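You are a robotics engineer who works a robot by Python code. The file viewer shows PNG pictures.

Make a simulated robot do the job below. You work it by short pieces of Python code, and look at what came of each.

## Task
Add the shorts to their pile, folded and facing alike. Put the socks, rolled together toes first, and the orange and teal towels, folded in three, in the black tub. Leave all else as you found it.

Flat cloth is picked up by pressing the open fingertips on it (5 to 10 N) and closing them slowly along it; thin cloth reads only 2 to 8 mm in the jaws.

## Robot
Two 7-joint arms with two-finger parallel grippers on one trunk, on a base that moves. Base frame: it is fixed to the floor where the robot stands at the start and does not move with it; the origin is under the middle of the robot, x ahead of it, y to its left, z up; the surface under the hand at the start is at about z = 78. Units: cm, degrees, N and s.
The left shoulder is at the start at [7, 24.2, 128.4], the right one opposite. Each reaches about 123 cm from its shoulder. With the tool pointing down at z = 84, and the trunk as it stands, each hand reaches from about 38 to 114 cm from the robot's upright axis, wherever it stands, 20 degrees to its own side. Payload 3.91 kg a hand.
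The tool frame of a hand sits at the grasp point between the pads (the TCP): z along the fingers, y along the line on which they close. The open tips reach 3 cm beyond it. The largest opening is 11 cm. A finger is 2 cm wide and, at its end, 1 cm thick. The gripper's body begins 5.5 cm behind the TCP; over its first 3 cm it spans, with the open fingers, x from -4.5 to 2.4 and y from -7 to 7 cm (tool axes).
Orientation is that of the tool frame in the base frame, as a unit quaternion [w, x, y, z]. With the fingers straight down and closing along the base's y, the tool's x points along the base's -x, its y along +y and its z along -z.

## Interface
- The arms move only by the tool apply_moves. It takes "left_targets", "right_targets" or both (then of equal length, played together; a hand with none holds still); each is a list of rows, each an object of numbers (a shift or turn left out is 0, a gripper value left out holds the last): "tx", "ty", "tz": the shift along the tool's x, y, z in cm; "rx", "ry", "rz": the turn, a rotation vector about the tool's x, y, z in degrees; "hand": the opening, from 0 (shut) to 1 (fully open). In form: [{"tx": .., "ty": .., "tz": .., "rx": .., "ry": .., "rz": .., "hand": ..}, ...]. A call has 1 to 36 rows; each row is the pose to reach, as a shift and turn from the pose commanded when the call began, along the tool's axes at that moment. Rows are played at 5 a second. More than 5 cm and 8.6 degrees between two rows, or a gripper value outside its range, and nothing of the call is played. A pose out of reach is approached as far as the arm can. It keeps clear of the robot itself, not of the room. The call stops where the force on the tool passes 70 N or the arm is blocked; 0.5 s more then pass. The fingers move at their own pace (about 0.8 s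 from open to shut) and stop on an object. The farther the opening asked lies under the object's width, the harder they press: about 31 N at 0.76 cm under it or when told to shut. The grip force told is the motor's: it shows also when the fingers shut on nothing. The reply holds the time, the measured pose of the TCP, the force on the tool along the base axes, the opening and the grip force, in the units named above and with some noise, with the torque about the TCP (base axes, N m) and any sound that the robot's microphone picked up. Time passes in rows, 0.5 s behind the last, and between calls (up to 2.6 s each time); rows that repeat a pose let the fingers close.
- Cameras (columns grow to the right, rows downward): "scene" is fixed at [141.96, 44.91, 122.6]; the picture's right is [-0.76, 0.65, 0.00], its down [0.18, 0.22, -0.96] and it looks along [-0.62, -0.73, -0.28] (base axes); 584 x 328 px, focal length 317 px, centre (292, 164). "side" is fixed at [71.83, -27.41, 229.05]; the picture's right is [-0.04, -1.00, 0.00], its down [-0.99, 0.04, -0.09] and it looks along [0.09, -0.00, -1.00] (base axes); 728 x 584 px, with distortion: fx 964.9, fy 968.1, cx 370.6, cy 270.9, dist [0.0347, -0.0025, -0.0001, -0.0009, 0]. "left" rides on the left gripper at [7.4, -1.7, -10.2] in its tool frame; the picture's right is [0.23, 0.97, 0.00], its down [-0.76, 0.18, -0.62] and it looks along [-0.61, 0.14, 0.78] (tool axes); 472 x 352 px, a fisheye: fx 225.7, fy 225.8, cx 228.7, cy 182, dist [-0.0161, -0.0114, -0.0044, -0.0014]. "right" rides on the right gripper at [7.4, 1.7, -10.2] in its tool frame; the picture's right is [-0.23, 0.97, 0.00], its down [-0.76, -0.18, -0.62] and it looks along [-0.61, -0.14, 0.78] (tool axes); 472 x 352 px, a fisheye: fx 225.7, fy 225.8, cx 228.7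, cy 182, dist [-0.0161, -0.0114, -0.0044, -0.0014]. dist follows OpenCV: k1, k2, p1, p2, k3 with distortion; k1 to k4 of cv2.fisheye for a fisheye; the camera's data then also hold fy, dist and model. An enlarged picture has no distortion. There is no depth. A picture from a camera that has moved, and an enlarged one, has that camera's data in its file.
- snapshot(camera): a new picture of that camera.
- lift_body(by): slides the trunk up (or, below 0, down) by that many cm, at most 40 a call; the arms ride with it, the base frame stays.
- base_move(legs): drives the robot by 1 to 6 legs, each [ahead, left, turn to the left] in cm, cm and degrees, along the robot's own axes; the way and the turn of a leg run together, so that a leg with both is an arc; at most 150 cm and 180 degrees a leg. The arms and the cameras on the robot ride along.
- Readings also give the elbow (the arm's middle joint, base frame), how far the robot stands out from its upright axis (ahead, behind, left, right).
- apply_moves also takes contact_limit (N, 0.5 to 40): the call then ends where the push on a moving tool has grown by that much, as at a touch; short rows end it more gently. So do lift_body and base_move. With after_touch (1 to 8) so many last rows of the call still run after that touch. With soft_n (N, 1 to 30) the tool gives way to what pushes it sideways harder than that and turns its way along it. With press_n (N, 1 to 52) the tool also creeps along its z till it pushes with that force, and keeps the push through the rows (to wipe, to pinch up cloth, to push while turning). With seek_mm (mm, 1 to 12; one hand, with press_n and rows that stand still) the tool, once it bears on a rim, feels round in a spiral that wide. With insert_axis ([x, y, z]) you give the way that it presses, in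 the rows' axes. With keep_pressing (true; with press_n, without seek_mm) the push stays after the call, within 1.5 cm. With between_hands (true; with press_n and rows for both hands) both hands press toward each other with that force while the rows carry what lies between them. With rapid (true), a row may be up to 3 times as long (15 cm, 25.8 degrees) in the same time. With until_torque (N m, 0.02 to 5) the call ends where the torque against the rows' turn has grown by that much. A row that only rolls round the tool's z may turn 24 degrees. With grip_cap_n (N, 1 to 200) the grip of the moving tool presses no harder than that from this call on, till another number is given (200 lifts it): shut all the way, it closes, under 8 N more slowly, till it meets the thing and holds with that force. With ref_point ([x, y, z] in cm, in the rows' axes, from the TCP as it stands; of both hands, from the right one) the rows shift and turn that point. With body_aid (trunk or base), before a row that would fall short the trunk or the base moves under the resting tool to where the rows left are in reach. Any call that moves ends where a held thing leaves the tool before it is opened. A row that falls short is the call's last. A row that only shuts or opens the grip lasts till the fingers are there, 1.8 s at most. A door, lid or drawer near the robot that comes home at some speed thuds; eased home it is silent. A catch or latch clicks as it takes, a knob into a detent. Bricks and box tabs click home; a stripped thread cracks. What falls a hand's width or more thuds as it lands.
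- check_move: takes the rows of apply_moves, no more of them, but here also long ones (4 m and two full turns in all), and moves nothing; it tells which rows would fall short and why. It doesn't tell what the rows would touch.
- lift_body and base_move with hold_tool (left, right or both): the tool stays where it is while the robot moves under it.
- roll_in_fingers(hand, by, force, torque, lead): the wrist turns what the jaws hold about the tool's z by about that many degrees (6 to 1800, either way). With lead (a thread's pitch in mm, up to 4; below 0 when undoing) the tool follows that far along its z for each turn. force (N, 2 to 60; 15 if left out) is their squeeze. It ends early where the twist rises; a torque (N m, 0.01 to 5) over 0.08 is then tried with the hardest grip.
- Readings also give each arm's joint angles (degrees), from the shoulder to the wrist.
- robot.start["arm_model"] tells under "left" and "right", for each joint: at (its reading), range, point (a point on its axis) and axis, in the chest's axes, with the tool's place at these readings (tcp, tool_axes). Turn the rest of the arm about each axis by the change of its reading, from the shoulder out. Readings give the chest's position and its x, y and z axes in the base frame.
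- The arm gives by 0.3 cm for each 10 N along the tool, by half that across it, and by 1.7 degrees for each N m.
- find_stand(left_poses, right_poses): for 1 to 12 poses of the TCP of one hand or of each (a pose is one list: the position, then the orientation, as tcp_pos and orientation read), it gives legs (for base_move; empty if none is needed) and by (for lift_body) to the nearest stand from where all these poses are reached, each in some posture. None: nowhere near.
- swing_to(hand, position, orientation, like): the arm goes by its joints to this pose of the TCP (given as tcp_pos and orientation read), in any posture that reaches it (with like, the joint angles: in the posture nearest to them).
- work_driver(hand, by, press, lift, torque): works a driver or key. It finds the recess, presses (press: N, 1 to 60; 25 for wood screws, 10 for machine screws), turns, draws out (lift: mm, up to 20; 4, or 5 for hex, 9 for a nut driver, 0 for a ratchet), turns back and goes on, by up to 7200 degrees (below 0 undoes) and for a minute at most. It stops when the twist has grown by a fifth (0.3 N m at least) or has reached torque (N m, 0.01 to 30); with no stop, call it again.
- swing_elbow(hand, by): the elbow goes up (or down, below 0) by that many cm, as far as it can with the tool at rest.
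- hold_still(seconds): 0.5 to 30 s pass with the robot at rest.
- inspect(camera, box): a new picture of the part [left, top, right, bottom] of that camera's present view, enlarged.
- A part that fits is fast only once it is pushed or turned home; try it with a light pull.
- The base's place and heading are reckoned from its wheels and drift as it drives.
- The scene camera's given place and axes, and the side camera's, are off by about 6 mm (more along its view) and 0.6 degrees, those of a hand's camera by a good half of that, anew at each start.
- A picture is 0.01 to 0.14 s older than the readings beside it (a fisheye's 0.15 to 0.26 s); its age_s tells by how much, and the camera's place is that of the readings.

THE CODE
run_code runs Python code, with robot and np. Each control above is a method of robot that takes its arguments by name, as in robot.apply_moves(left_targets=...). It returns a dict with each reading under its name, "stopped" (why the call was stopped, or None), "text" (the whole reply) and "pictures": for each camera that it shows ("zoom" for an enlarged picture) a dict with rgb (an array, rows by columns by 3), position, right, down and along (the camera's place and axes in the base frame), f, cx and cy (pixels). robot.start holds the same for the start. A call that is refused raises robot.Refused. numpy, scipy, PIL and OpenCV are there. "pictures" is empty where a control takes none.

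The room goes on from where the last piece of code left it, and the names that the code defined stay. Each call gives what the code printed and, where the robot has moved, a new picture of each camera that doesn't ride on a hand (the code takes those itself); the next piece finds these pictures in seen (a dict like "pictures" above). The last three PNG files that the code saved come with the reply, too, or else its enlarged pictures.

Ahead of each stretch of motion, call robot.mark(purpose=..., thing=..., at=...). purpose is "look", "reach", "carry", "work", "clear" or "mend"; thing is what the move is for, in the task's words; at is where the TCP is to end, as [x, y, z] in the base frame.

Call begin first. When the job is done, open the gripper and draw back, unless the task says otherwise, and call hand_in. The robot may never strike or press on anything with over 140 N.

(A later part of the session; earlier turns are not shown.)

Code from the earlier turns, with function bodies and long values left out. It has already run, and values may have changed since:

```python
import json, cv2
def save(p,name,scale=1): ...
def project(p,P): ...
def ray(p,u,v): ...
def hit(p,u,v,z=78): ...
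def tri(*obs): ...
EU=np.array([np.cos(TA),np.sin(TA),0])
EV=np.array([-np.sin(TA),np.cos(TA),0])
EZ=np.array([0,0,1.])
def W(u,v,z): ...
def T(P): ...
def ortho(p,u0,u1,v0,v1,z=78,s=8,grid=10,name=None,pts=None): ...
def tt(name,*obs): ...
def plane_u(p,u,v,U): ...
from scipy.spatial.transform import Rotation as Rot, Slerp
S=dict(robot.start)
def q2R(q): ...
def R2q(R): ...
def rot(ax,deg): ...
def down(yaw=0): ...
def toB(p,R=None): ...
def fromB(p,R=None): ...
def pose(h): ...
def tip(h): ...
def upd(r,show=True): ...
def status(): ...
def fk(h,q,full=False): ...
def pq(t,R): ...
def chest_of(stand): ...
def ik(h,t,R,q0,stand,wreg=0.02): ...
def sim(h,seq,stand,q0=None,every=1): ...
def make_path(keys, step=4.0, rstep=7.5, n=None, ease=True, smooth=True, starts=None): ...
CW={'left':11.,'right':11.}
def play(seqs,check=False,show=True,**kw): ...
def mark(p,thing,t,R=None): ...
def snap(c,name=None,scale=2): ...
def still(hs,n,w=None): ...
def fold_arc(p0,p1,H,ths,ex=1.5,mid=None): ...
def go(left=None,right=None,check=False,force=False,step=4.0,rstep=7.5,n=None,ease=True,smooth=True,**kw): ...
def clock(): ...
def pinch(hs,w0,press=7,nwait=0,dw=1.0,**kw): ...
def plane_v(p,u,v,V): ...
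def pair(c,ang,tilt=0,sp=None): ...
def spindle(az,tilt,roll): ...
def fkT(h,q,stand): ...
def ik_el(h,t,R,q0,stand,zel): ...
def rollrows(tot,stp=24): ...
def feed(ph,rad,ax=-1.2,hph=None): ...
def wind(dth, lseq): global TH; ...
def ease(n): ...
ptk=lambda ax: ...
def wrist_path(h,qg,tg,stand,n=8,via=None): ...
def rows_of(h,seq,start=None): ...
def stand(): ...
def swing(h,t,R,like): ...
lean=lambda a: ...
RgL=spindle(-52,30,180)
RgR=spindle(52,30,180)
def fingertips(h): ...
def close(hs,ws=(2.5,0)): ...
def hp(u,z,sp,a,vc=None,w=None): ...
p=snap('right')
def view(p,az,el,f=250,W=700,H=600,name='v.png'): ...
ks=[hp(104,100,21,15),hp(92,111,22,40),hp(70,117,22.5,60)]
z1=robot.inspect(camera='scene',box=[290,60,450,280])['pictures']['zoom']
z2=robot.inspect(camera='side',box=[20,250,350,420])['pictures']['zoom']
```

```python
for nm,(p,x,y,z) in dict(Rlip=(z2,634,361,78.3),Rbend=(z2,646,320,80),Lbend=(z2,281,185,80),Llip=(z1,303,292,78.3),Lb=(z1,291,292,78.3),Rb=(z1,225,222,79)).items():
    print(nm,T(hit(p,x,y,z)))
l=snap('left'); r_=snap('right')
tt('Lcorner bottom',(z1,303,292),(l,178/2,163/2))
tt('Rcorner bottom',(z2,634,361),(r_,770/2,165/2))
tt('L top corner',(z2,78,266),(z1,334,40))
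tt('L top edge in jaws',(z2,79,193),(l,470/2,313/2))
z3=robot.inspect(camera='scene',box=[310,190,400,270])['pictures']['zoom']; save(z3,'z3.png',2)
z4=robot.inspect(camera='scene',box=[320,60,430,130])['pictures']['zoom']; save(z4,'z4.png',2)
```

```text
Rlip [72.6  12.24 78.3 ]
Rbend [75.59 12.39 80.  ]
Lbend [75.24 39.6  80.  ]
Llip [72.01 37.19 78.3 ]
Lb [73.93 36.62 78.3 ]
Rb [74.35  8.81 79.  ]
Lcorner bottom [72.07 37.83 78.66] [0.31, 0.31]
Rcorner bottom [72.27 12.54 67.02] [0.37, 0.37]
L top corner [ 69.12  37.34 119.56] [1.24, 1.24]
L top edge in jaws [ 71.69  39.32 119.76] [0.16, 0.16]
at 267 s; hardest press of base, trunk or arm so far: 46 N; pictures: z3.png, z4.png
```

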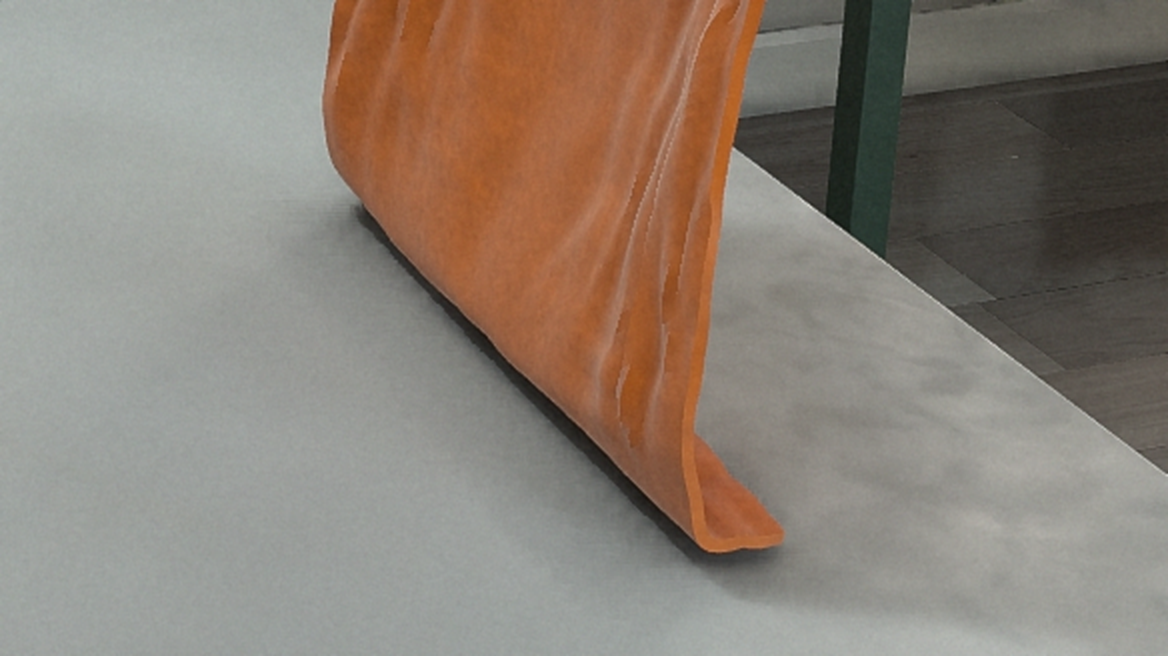

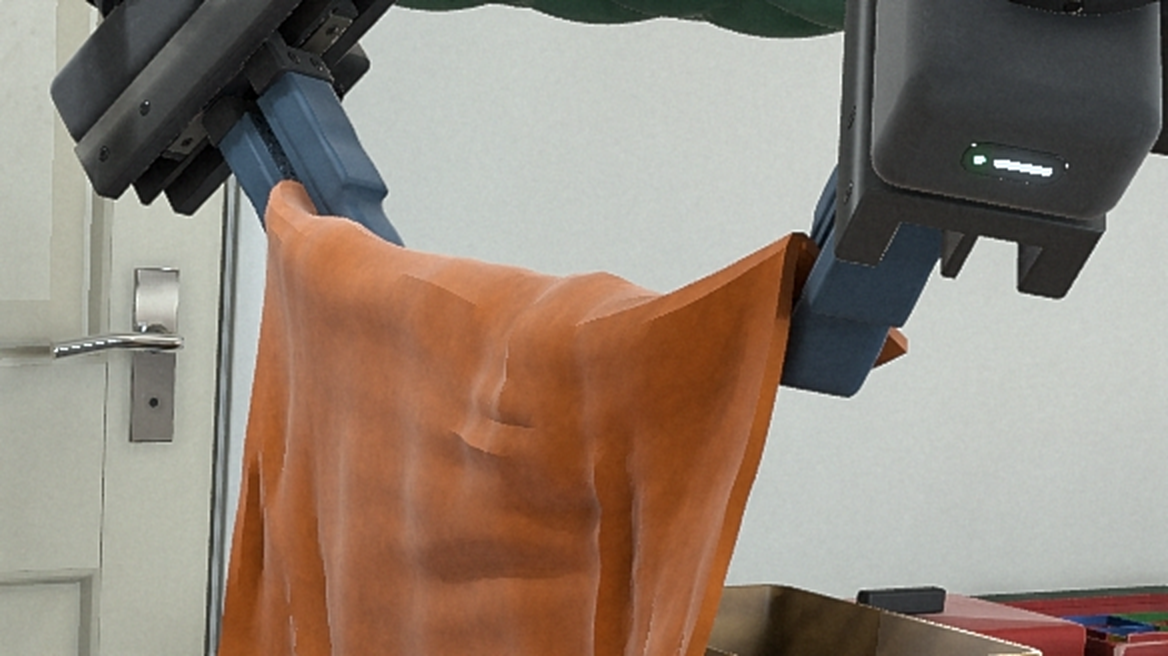

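```python
print(T(hit(z2,78,266,118.5)),T(hit(z2,330,322,116.5)))
ks=[hp(77,115,21.7,60),hp(91,102.5,21.6,60),hp(103,90.5,21.6,60),hp(103.5,86.5,21.6,60),hp(96,84,21.6,60)]
go(left=[k[0] for k in ks],right=[k[1] for k in ks],step=2.5,check=True)
mark('work','orange towel',ks[-1][0][0],ks[-1][0][1])
go(left=[k[0] for k in ks],right=[k[1] for k in ks],step=2.5)
sd=snap('side'); ortho(sd,58,120,-2,56,z=78.5,s=14,grid=5,name='o.png')
z1=robot.inspect(camera='scene',box=[170,150,400,280])['pictures']['zoom']; save(z1,'z1.png',2)
```

```text
[ 68.02  38.44 118.5 ] [ 69.87  25.61 116.5 ]
rows 25 every row is in reach
t 272.2 stopped None base [18.91, 20.5, -23.1]
  left tip [96.11 37.24 84.18] z [-0.17 -0.68 -0.71] x [ 0.9  -0.39  0.17] F [-0.71 -3.14  0.  ] w 0.3 g 30.7 q [77.5, 36.2, -100.7, 75.0, -47.4, 56.9, -10.0]
  right tip [96.02 15.56 84.08] z [-0.16  0.69 -0.71] x [0.91 0.39 0.17] F [ 0.17  3.13 -0.5 ] w 0.3 g 31.3 q [75.1, 37.3, -96.8, 75.6, -50.6, 57.8, -8.2]
  > left joints allow a turn about the tool's z of: [170.0, -210.0]
  > right joints allow a turn about the tool's z of: [210.0, -170.0]
  > hardest press of base, trunk or arm so far: 46 N
at 273 s; hardest press of base, trunk or arm so far: 46 N; pictures: scene, side, o.png, z1.png
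```

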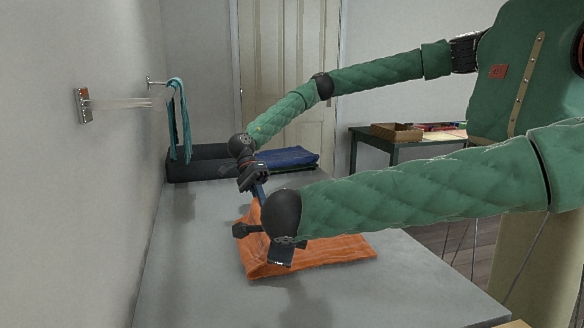

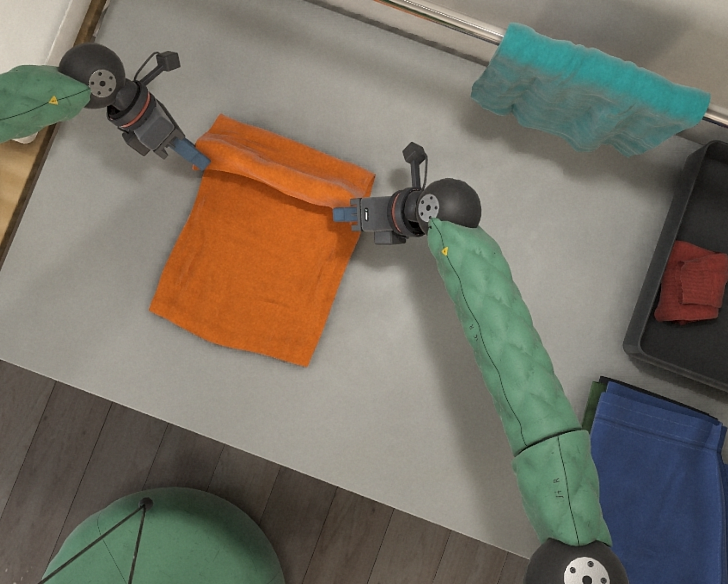

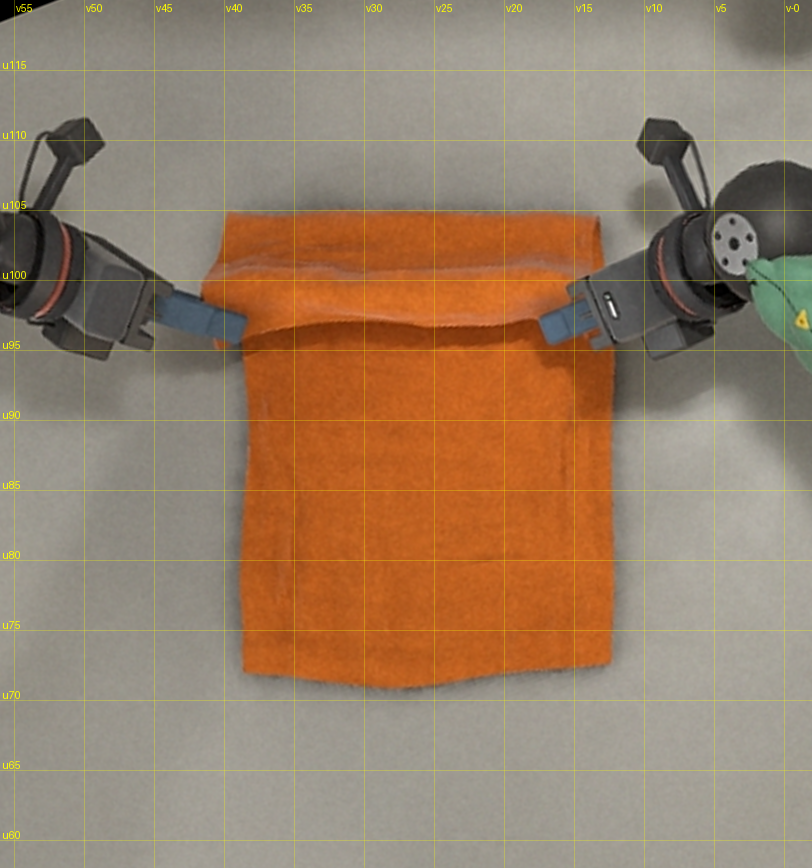

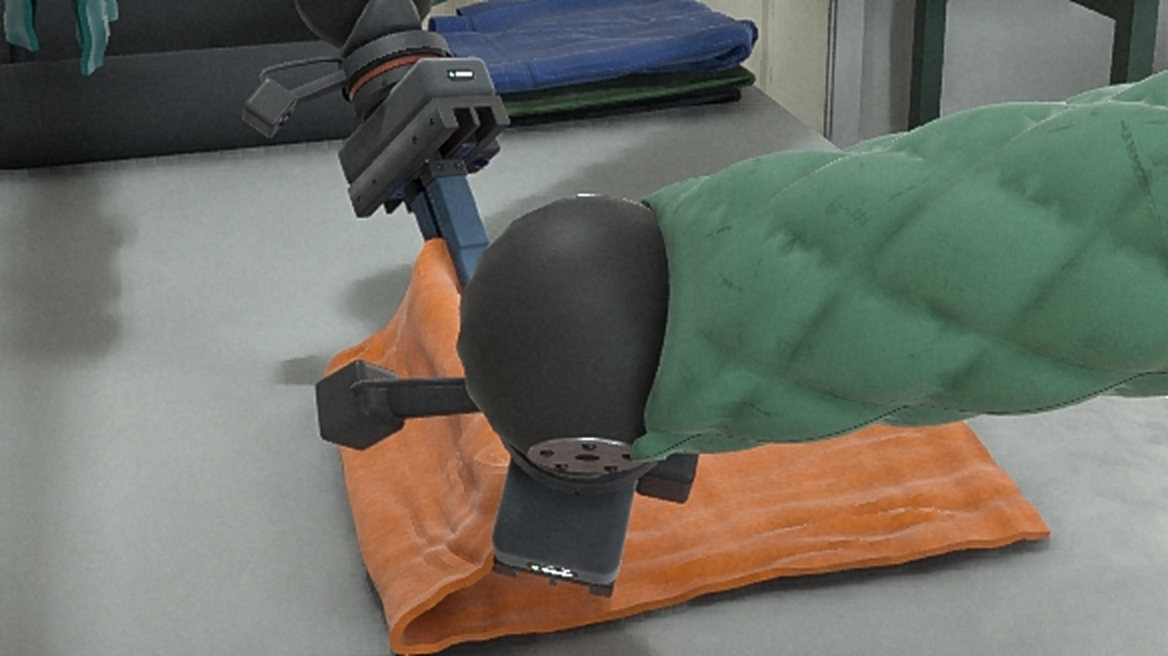

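```python
ks=[hp(92.5,82.6,21.4,60,25.8),hp(89.7,81.0,21.4,60,25.4)]
mark('work','orange towel',ks[-1][0][0],ks[-1][0][1])
go(left=[k[0] for k in ks],right=[k[1] for k in ks],step=2.0)
def addw(k,w): return [(a[0],a[1],w) for a in k]
ks=[addw(hp(89.7,81.1,21.4,60,25.4),2.0),addw(hp(87.5,81.2,24.5,60,25.4),2.2),addw(hp(84.5,82.5,28,60,25.4),2.6)]
RpL,RpR=down(90),down(-90)
def mid(Ra,Rb,f): return Slerp([0,1],Rot.from_matrix([Ra,Rb]))(f).as_matrix()
ks.append([(np.array([79,39,87.]),mid(rot('v',60)@RgL,RpL,0.4),4.0),(np.array([79,11.8,87.]),mid(rot('v',60)@RgR,RpR,0.4),4.0)])
ks.append([(np.array([73.7,36.6,85.]),RpL,4.5),(np.array([74.2,13.8,85.]),RpR,4.5)])
go(left=[k[0] for k in ks],right=[k[1] for k in ks],check=True)
sd=snap('side'); ortho(sd,58,120,-2,56,z=78.5,s=14,grid=5,name='o.png')
```

```text
t 274.4 stopped None base [18.91, 20.5, -23.1]
  left tip [89.73 36.22 80.89] z [-0.17 -0.68 -0.71] x [ 0.9  -0.4   0.17] F [-0.47 -1.94  0.2 ] w 0.3 g 31.1 q [76.5, 39.5, -103.8, 84.0, -49.7, 49.9, -7.6]
  right tip [89.77 14.61 80.92] z [-0.17  0.68 -0.71] x [0.9  0.4  0.16] F [ 0.04  2.42 -0.4 ] w 0.3 g 31.1 q [73.8, 41.7, -99.5, 84.2, -52.6, 52.5, -6.8]
  > left joints allow a turn about the tool's z of: [170.0, -210.0]
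  > right joints allow a turn about the tool's z of: [210.0, -170.0]
  > hardest press of base, trunk or arm so far: 46 N
rows 14 every row is in reach
at 274 s; hardest press of base, trunk or arm so far: 46 N; pictures: scene, side, o.png
```

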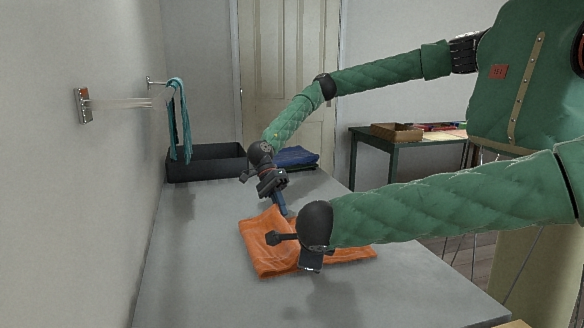

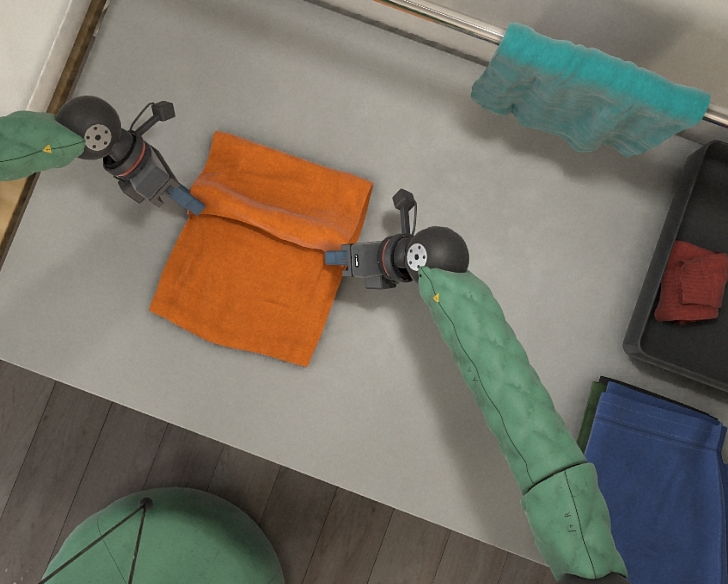

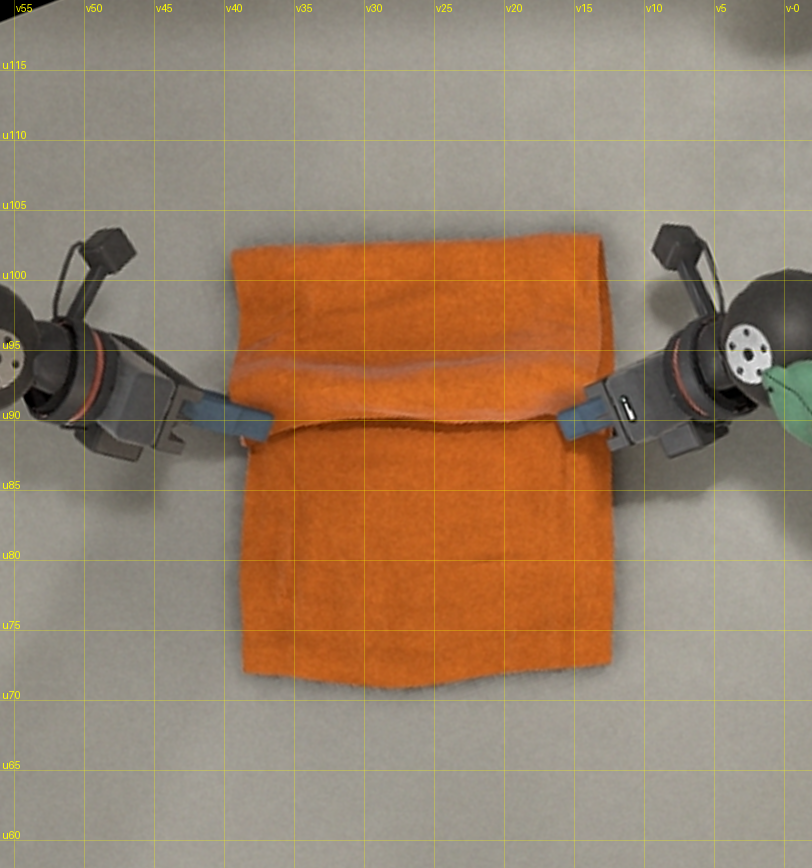

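```python
mark('reach','orange towel',ks[-1][0][0],ks[-1][0][1])
upd(robot.apply_moves(**still(('left','right'),1,[2.0])),False); CW['left']=CW['right']=2.0
go(left=[k[0] for k in ks[1:]],right=[k[1] for k in ks[1:]],step=2.5)
sd=snap('side'); ortho(sd,58,120,-2,56,z=78.5,s=14,grid=5,name='o.png')
l=snap('left','l.png'); r_=snap('right','r.png')
```

```text
t 279.7 stopped None base [18.91, 20.5, -23.1]
  left tip [73.76 36.58 85.04] z [-0. -0. -1.] x [ 0. -1.  0.] F [0.01 0.22 0.2 ] w 4.41 g 0.1 q [96.0, 35.2, -122.1, 115.5, -98.7, 61.8, -9.0]
  right tip [74.23 13.87 84.85] z [ 0.  0. -1.] x [0. 1. 0.] F [-0.1  -0.26 -0.1 ] w 4.6 g 0.0 q [91.5, 39.9, -116.8, 115.9, -101.6, 66.2, -11.4]
  > left joints allow a turn about the tool's z of: [160.0, -180.0]
  > right joints allow a turn about the tool's z of: [190.0, -160.0]
  > hardest press of base, trunk or arm so far: 46 N
at 280 s; hardest press of base, trunk or arm so far: 46 N; pictures: scene, side, o.png, l.png, r.png
```

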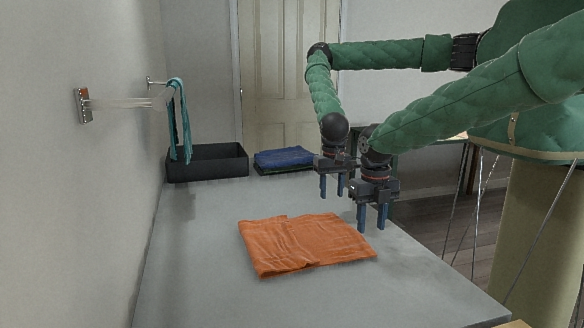

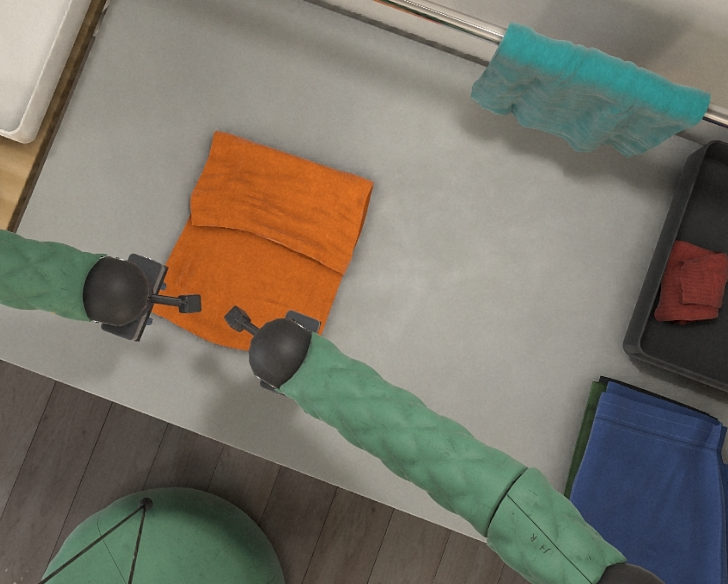

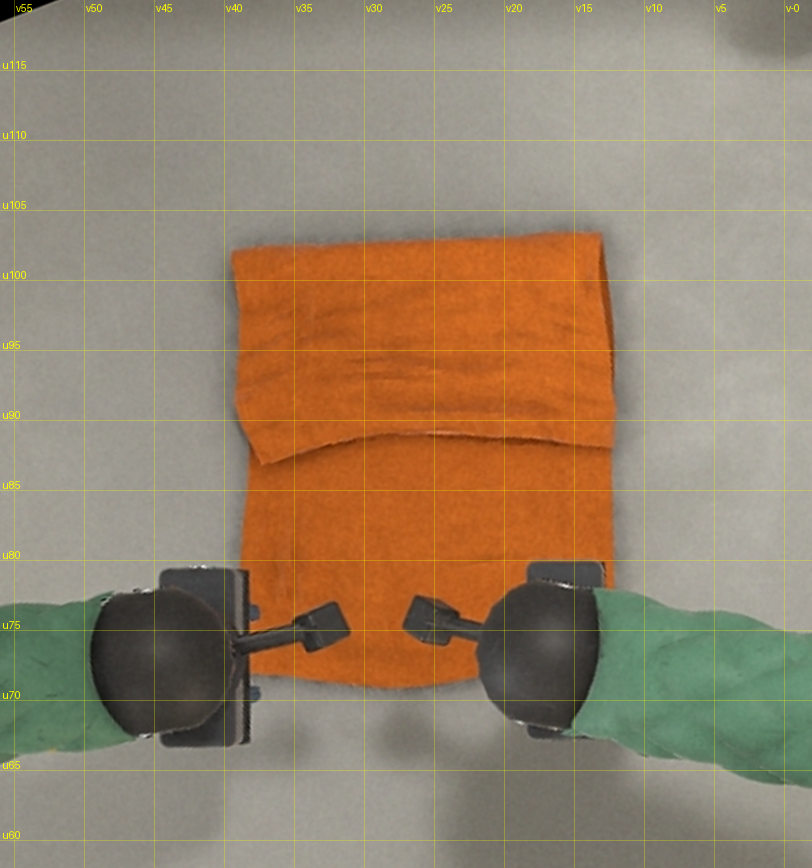

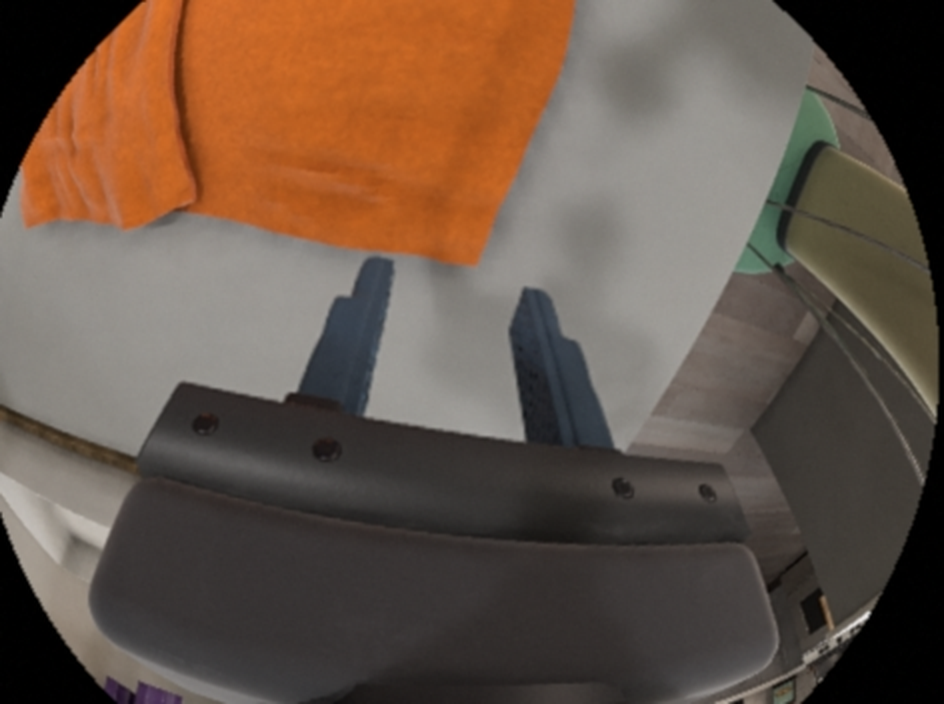

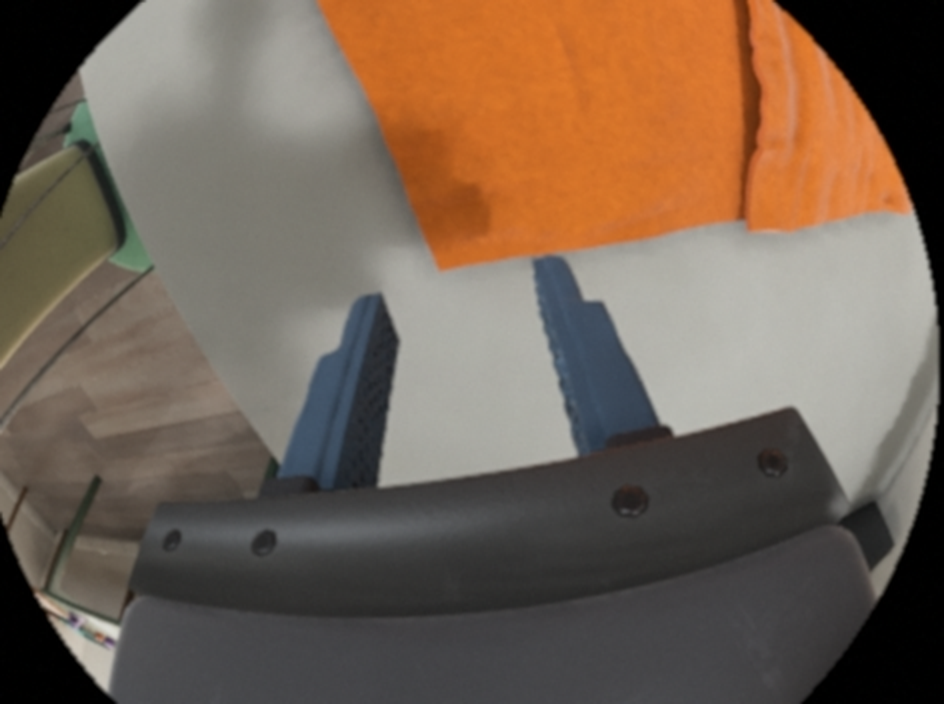

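```python
print('L',T(hit(l,476/2,265/2,78.3)),T(hit(l,497/2,210/2,78.3)),'flap',T(hit(l,196/2,200/2,78.8)),'far',T(hit(l,27/2,226/2,79)))
print('R',T(hit(r_,441/2,269/2,78.3)),T(hit(r_,415/2,205/2,78.3)),'flap',T(hit(r_,749/2,230/2,78.8)),'far',T(hit(r_,908/2,212/2,79)))
for tl in (20,30,40):
    q=[ik(h,np.array([101.5,v,80.8]),rot('v',tl)@Rp,S[h+'_joint angles'],stand()) for h,v,Rp in (('left',37,RpL),('right',14,RpR))]
    print(tl,[(np.round(a[0]),round(a[1],2),np.round(a[3])) for a in q])
    go(left=[([88,37,92],rot('v',10)@RpL),([101.5,37,80.8],rot('v',tl)@RpL)],right=[([88,14,92],rot('v',10)@RpR),([101.5,14,80.8],rot('v',tl)@RpR)],check=True)
print(S['text'])
```

```text
L [72.44 38.4  78.3 ] [72.2 35.4 78.3] flap [86.89 37.1  78.8 ] far [102.1   39.21  79.  ]
R [72.88 11.83 78.3 ] [72.55 15.31 78.3 ] flap [89.22 11.44 78.8 ] far [105.37  12.16  79.  ]
20 [(array([  81.,   15., -107.,   51.,  -73.,   86.,  -56.]), np.float64(0.13), array([ 69.,  62., 119.])), (array([  79.,   18., -103.,   53.,  -77.,   87.,  -56.]), np.float64(0.12), array([ 69., -11., 118.]))]
rows 11 every row is in reach
30 [(array([  78.,   10., -105.,   39.,  -70.,   97.,  -62.]), np.float64(0.21), array([ 69.,  57., 116.])), (array([  77.,   12., -101.,   40.,  -74.,   97.,  -62.]), np.float64(0.19), array([ 69.,  -6., 116.]))]
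rows 11 every row is in reach
40 [(array([  75.,    2., -103.,   21.,  -70.,  108.,  -71.]), np.float64(0.62), array([ 69.,  49., 114.])), (array([ 75.,   5., -99.,  23., -73., 109., -70.]), np.float64(0.5), array([ 69.,   2., 114.]))]
rows 11 left hand would fall short: row 11 (row 11: the arm is stretched; short by 0.6 cm and 1.0 degrees; the last pose is in reach with the trunk moved by -5.0 cm; with body_aid the robot looks for a place from which the rows are in reach)
time: 279.7
left_tcp_pos: [82.23, 4.29, 88.04]
left_orientation: [-0.002, -0.55, 0.835, 0.0]
left_ft_force: [0.1, 0.2, 0.2]
left_moment: [-0.02, 0.02, 0.0]
left_grip_width: 4.41
left_gripper_force: 0.1
left_joint angles: [96.0, 35.2, -122.1, 115.5, -98.7, 61.8, -9.0]
left_elbow: [88.5, 48.2, 131.6]
right_tcp_pos: [73.62, -16.75, 87.85]
right_orientation: [0.001, 0.836, 0.548, 0.002]
right_ft_force: [-0.2, -0.2, -0.1]
right_moment: [0.03, -0.03, -0.01]
right_grip_width: 4.6
right_gripper_force: 0.0
right_joint angles: [91.5, 39.9, -116.8, 115.9, -101.6, 66.2, -11.4]
right_elbow: [43.4, -51.3, 128.2]
left joints allow a turn about the tool's z of: [160.0, -180.0]
right joints allow a turn about the tool's z of: [190.0, -160.0]
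trunk travel left (down, up): [-73.3, 20.7]
robot x, y, heading: [18.91, 20.5, -23.1]
stands out: [70.0, 27.0, 62.0, 66.0]
chest position: [20.17, 19.9, 128.65]
chest axes: [[0.9195, -0.3929, -0.0101], [0.3929, 0.9196, 0.0003], [0.0091, -0.0042, 0.9999]]
hardest press of base, trunk or arm so far: 46 N
at 280 s; hardest press of base, trunk or arm so far: 46 N; pictures: scene, side
```

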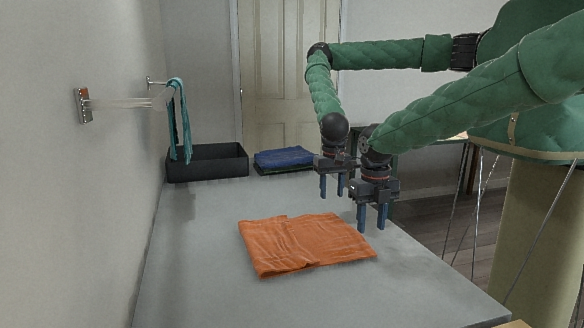

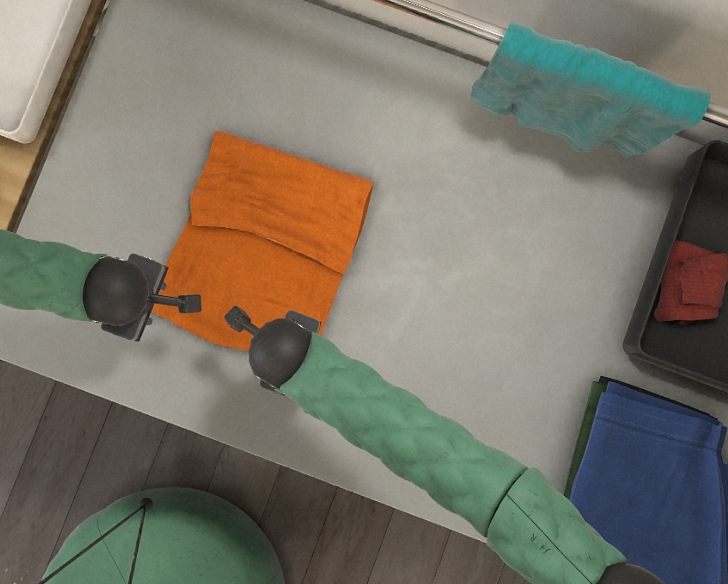

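```python
pl=np.array([74.1,36.8,79.0]); pr=np.array([74.6,13.4,79.0])
mark('reach','orange towel',pl,RpL)
go(left=[(pl,RpL)],right=[(pr,RpR)],step=2.5)
pinch(('left','right'),4.5,press=7,nwait=4,dw=0.7)
l=snap('left','l.png'); r_=snap('right','r.png')
z1=robot.inspect(camera='scene',box=[290,190,410,270])['pictures']['zoom']; save(z1,'z1.png',2)
```

```text
t 281.2 stopped None base [18.91, 20.5, -23.1]
  left tip [74.08 36.77 78.97] z [ 0.01  0.   -1.  ] x [ 0. -1. -0.] F [-0.11  0.5   0.1 ] w 4.41 g 0.0 q [92.5, 33.5, -124.4, 112.4, -102.7, 58.9, -8.0]
  right tip [74.57 13.35 78.96] z [ 0.  0. -1.] x [0. 1. 0.] F [ 0.37  0.16 -0.1 ] w 4.6 g 0.0 q [87.9, 38.9, -118.4, 112.6, -104.8, 63.3, -11.8]
  > left joints allow a turn about the tool's z of: [160.0, -190.0]
  > right joints allow a turn about the tool's z of: [190.0, -160.0]
  > hardest press of base, trunk or arm so far: 46 N
t 284.2 stopped None base [18.91, 20.5, -23.1]
  left tip [74.11 36.77 78.32] z [ 0.01 -0.   -1.  ] x [ 0. -1.  0.] F [-0.21  1.    7.2 ] w 0.46 g 30.9 q [91.7, 33.4, -124.2, 111.8, -103.1, 58.5, -8.3]
  right tip [74.65 13.39 78.37] z [ 0.  0. -1.] x [0. 1. 0.] F [ 0.42 -1.23  6.5 ] w 0.49 g 31.1 q [87.3, 38.7, -118.4, 112.0, -105.1, 63.1, -12.1]
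  > left joints allow a turn about the tool's z of: [160.0, -190.0]
  > right joints allow a turn about the tool's z of: [190.0, -160.0]
  > hardest press of base, trunk or arm so far: 46 N
at 284 s; hardest press of base, trunk or arm so far: 46 N; pictures: scene, side, l.png, r.png, z1.png
```

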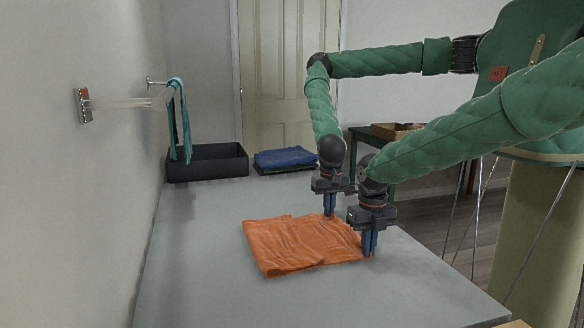

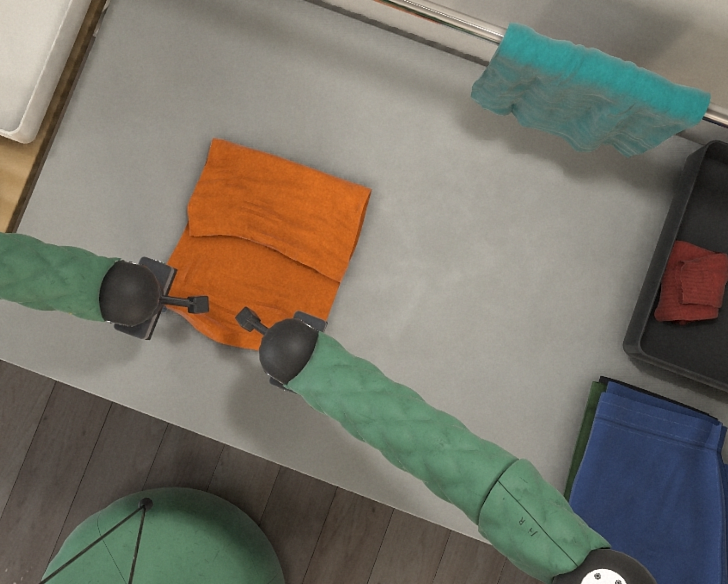

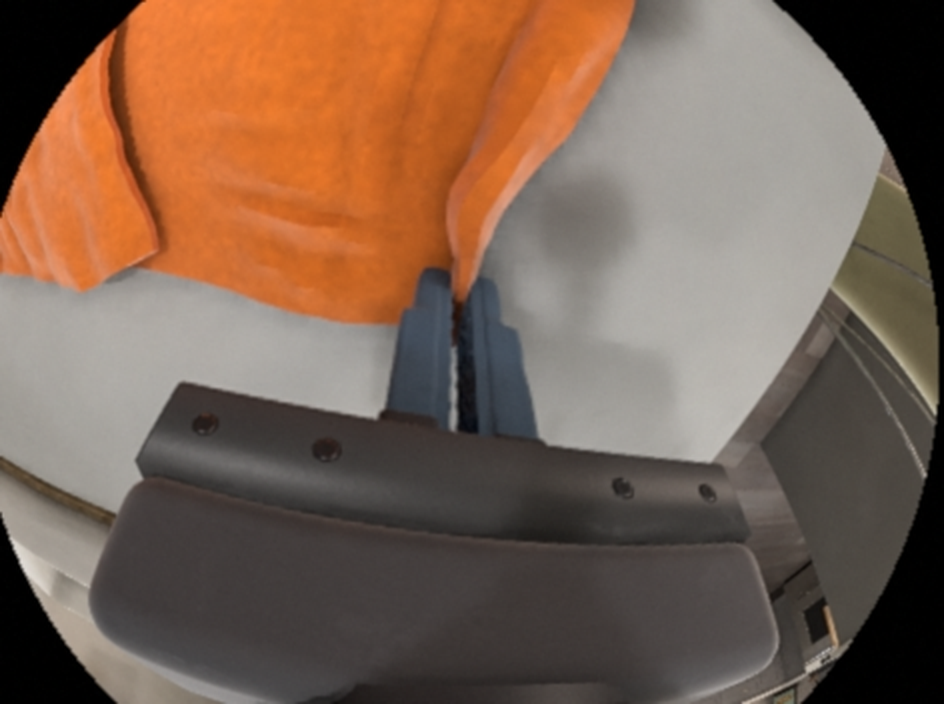

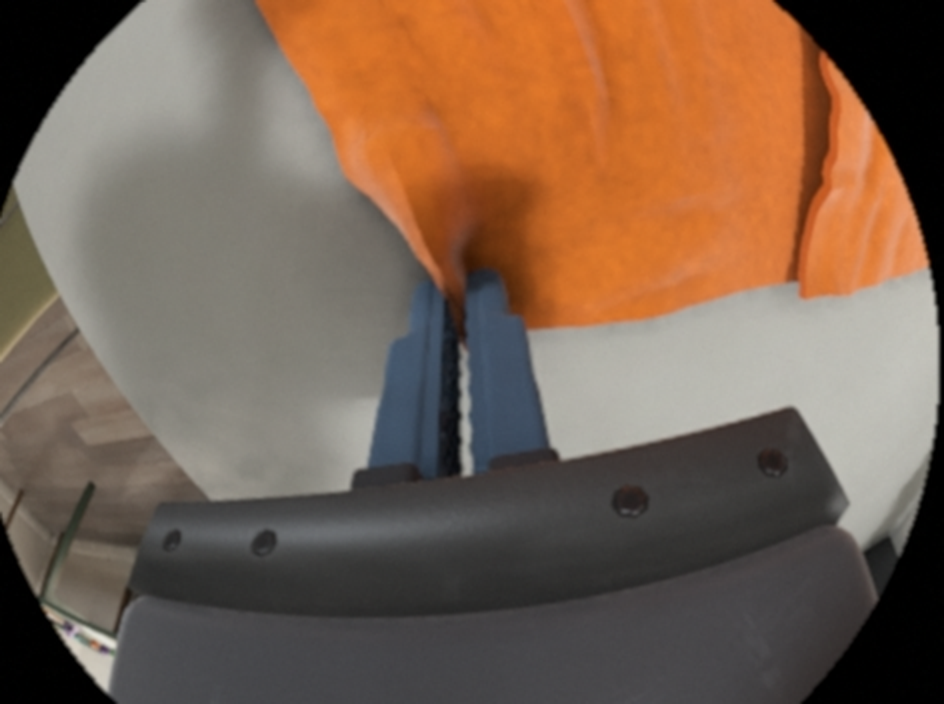

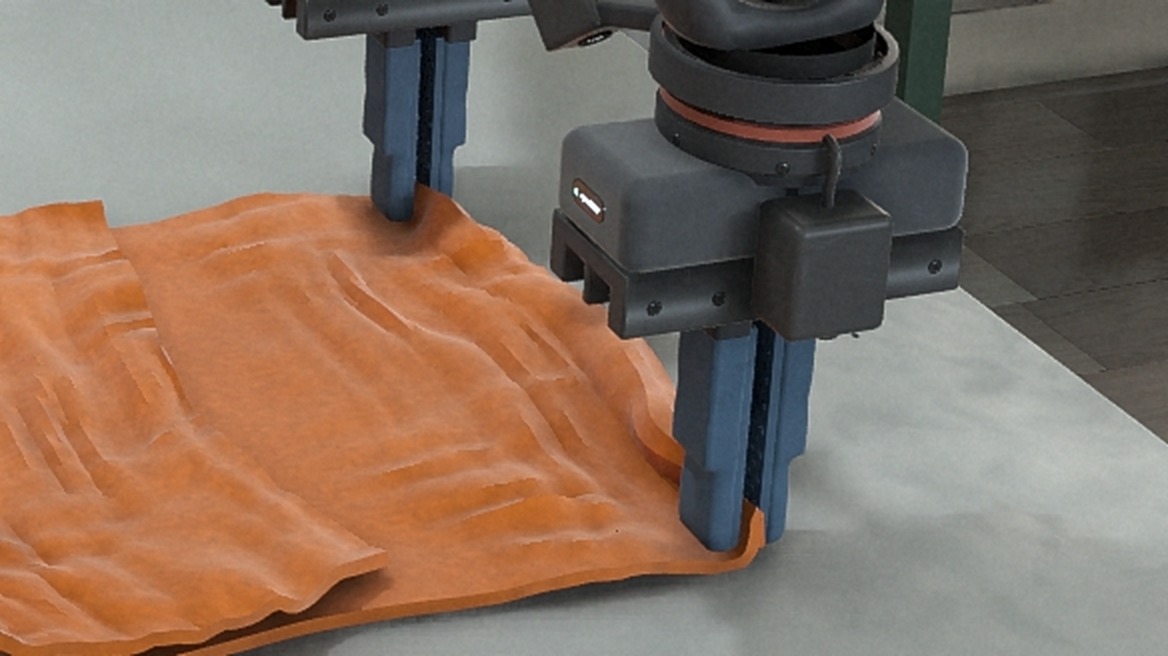

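```python
sd=snap('side'); im=ortho(sd,58,120,-2,56,z=78.8,s=14,grid=5,name='o0.png')
def omask(im): 
    im=im.astype(int); return (im[...,0]-im[...,2]>70)
m=omask(im)
for v in (38,33,26,19,14):
    col=m[:,int((56-v)*14)]; print(v,120-np.argmax(col)/14)
ths=[20,50,90,130,160,180]; tl=[0,3,12,22,28,30]
aL=fold_arc([74.1,36.8,79.0],[98.3,37.2,80.4],8.5,ths); aR=fold_arc([74.6,13.4,79.0],[99.2,13.7,80.4],8.5,ths)
KL=[(p,rot('v',t)@RpL) for p,t in zip(aL,tl)]; KR=[(p,rot('v',t)@RpR) for p,t in zip(aR,tl)]
mark('work','orange towel',*KL[-1])
go(left=KL,right=KR,step=2.0)
sd=snap('side'); ortho(sd,70,120,-2,56,z=78.8,s=14,grid=5,name='o.png')
l=snap('left','l.png'); r_=snap('right','r.png')
```

```text
38 101.07142857142857
33 101.35714285714286
26 101.78571428571428
19 102.0
14 102.14285714285714
t 288.8 stopped None base [18.91, 20.5, -23.1]
  left tip [98.33 37.12 79.97] z [-0.5   0.   -0.86] x [-0. -1. -0.] F [-1.44 -0.19 -0.7 ] w 0.42 g 31.3 q [82.6, 14.3, -113.4, 51.0, -62.7, 90.8, -57.8]
  right tip [99.14 13.71 80.  ] z [-0.51  0.   -0.86] x [0. 1. 0.] F [-0.34 -0.47  0.1 ] w 0.42 g 30.6 q [80.8, 16.3, -108.8, 50.2, -66.7, 92.9, -58.5]
  > left joints allow a turn about the tool's z of: [110.0, -240.0]
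  > right joints allow a turn about the tool's z of: [240.0, -110.0]
  > hardest press of base, trunk or arm so far: 46 N
at 289 s; hardest press of base, trunk or arm so far: 46 N; pictures: scene, side, o.png, l.png, r.png
```

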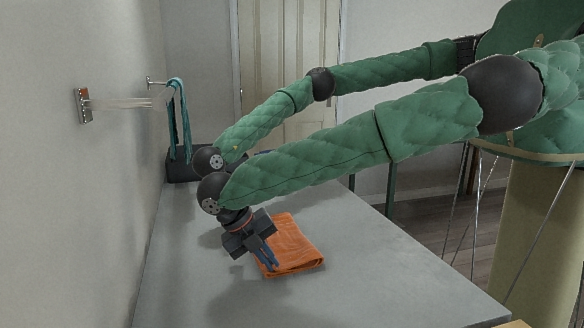

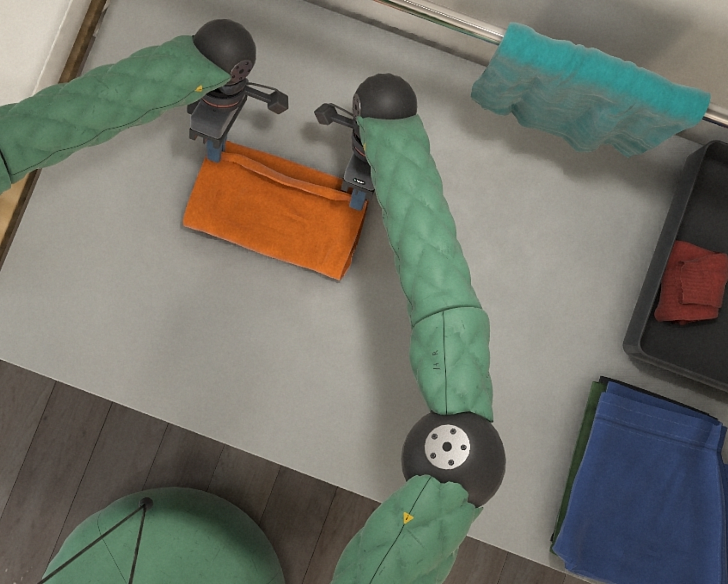

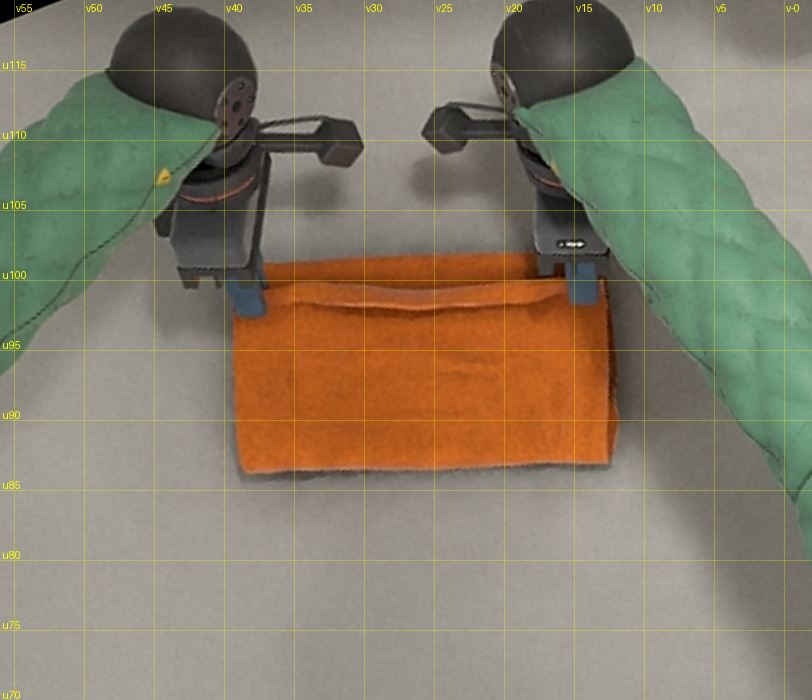

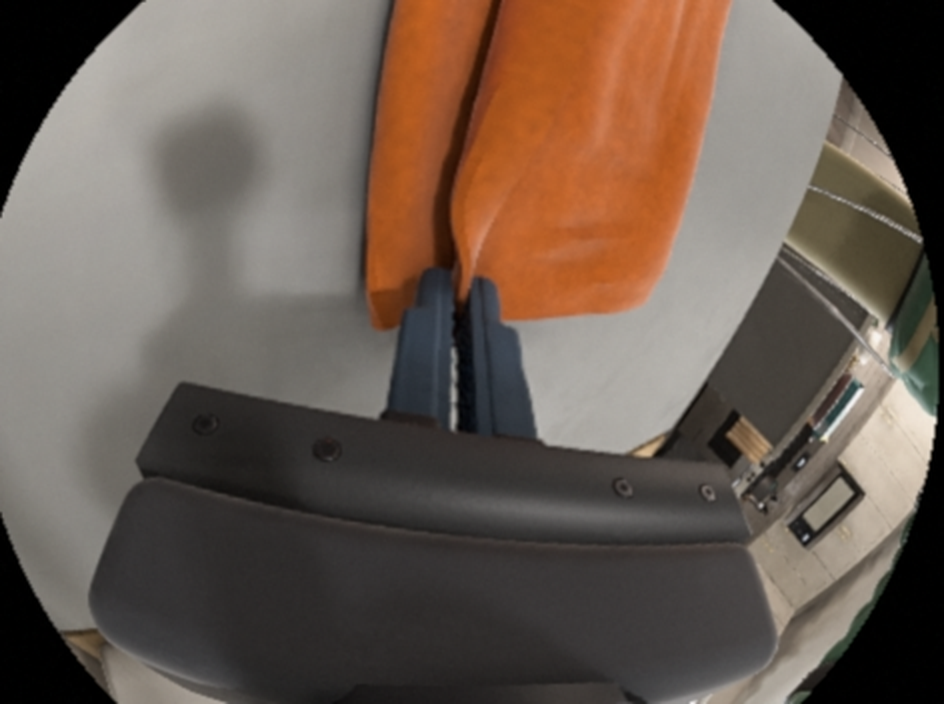

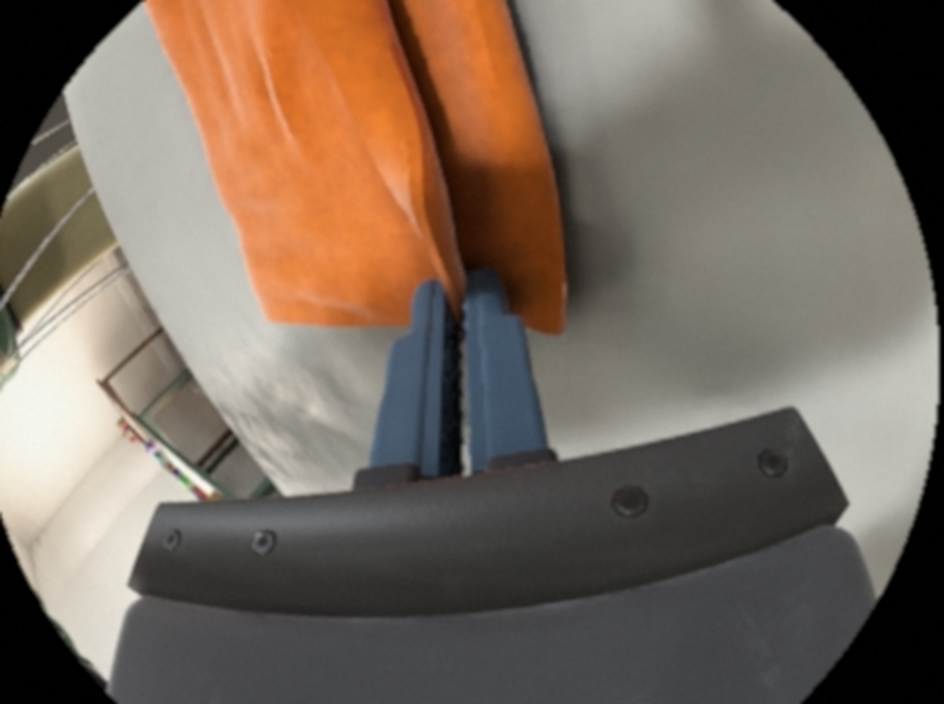

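```python
KL=[([98.8,37.1,80.5],rot('v',28)@RpL,2.6),([102.0,37.1,80.5],rot('v',16)@RpL,3.0),([104,37.1,81.5],rot('v',6)@RpL,3.2),([101,37.0,85],RpL,5.5)]
KR=[([99.7,13.7,80.5],rot('v',28)@RpR,2.6),([102.9,13.7,80.5],rot('v',16)@RpR,3.0),([104.8,13.7,81.5],rot('v',6)@RpR,3.2),([101.8,14.0,85],RpR,5.5)]
mark('clear','orange towel',*KL[-1][:2])
go(left=KL,right=KR,step=1.5,rstep=5)
sd=snap('side'); ortho(sd,70,120,-2,56,z=78.8,s=14,grid=5,name='o.png')
l=snap('left','l.png'); r_=snap('right','r.png')
```

```text
t 292.0 stopped None base [18.91, 20.5, -23.1]
  left tip [100.93  37.04  85.03] z [-0. -0. -1.] x [-0. -1.  0.] F [0.35 0.7  0.  ] w 5.59 g 0.0 q [92.7, 23.1, -118.0, 75.3, -80.3, 64.4, -40.8]
  right tip [101.79  14.01  85.  ] z [-0. -0. -1.] x [-0.  1. -0.] F [ 0.04 -0.09 -0.1 ] w 5.62 g 0.0 q [89.9, 25.6, -113.0, 74.7, -84.4, 67.4, -41.8]
  > left joints allow a turn about the tool's z of: [130.0, -220.0]
  > right joints allow a turn about the tool's z of: [220.0, -120.0]
  > hardest press of base, trunk or arm so far: 46 N
at 292 s; hardest press of base, trunk or arm so far: 46 N; pictures: scene, side, o.png, l.png, r.png
```

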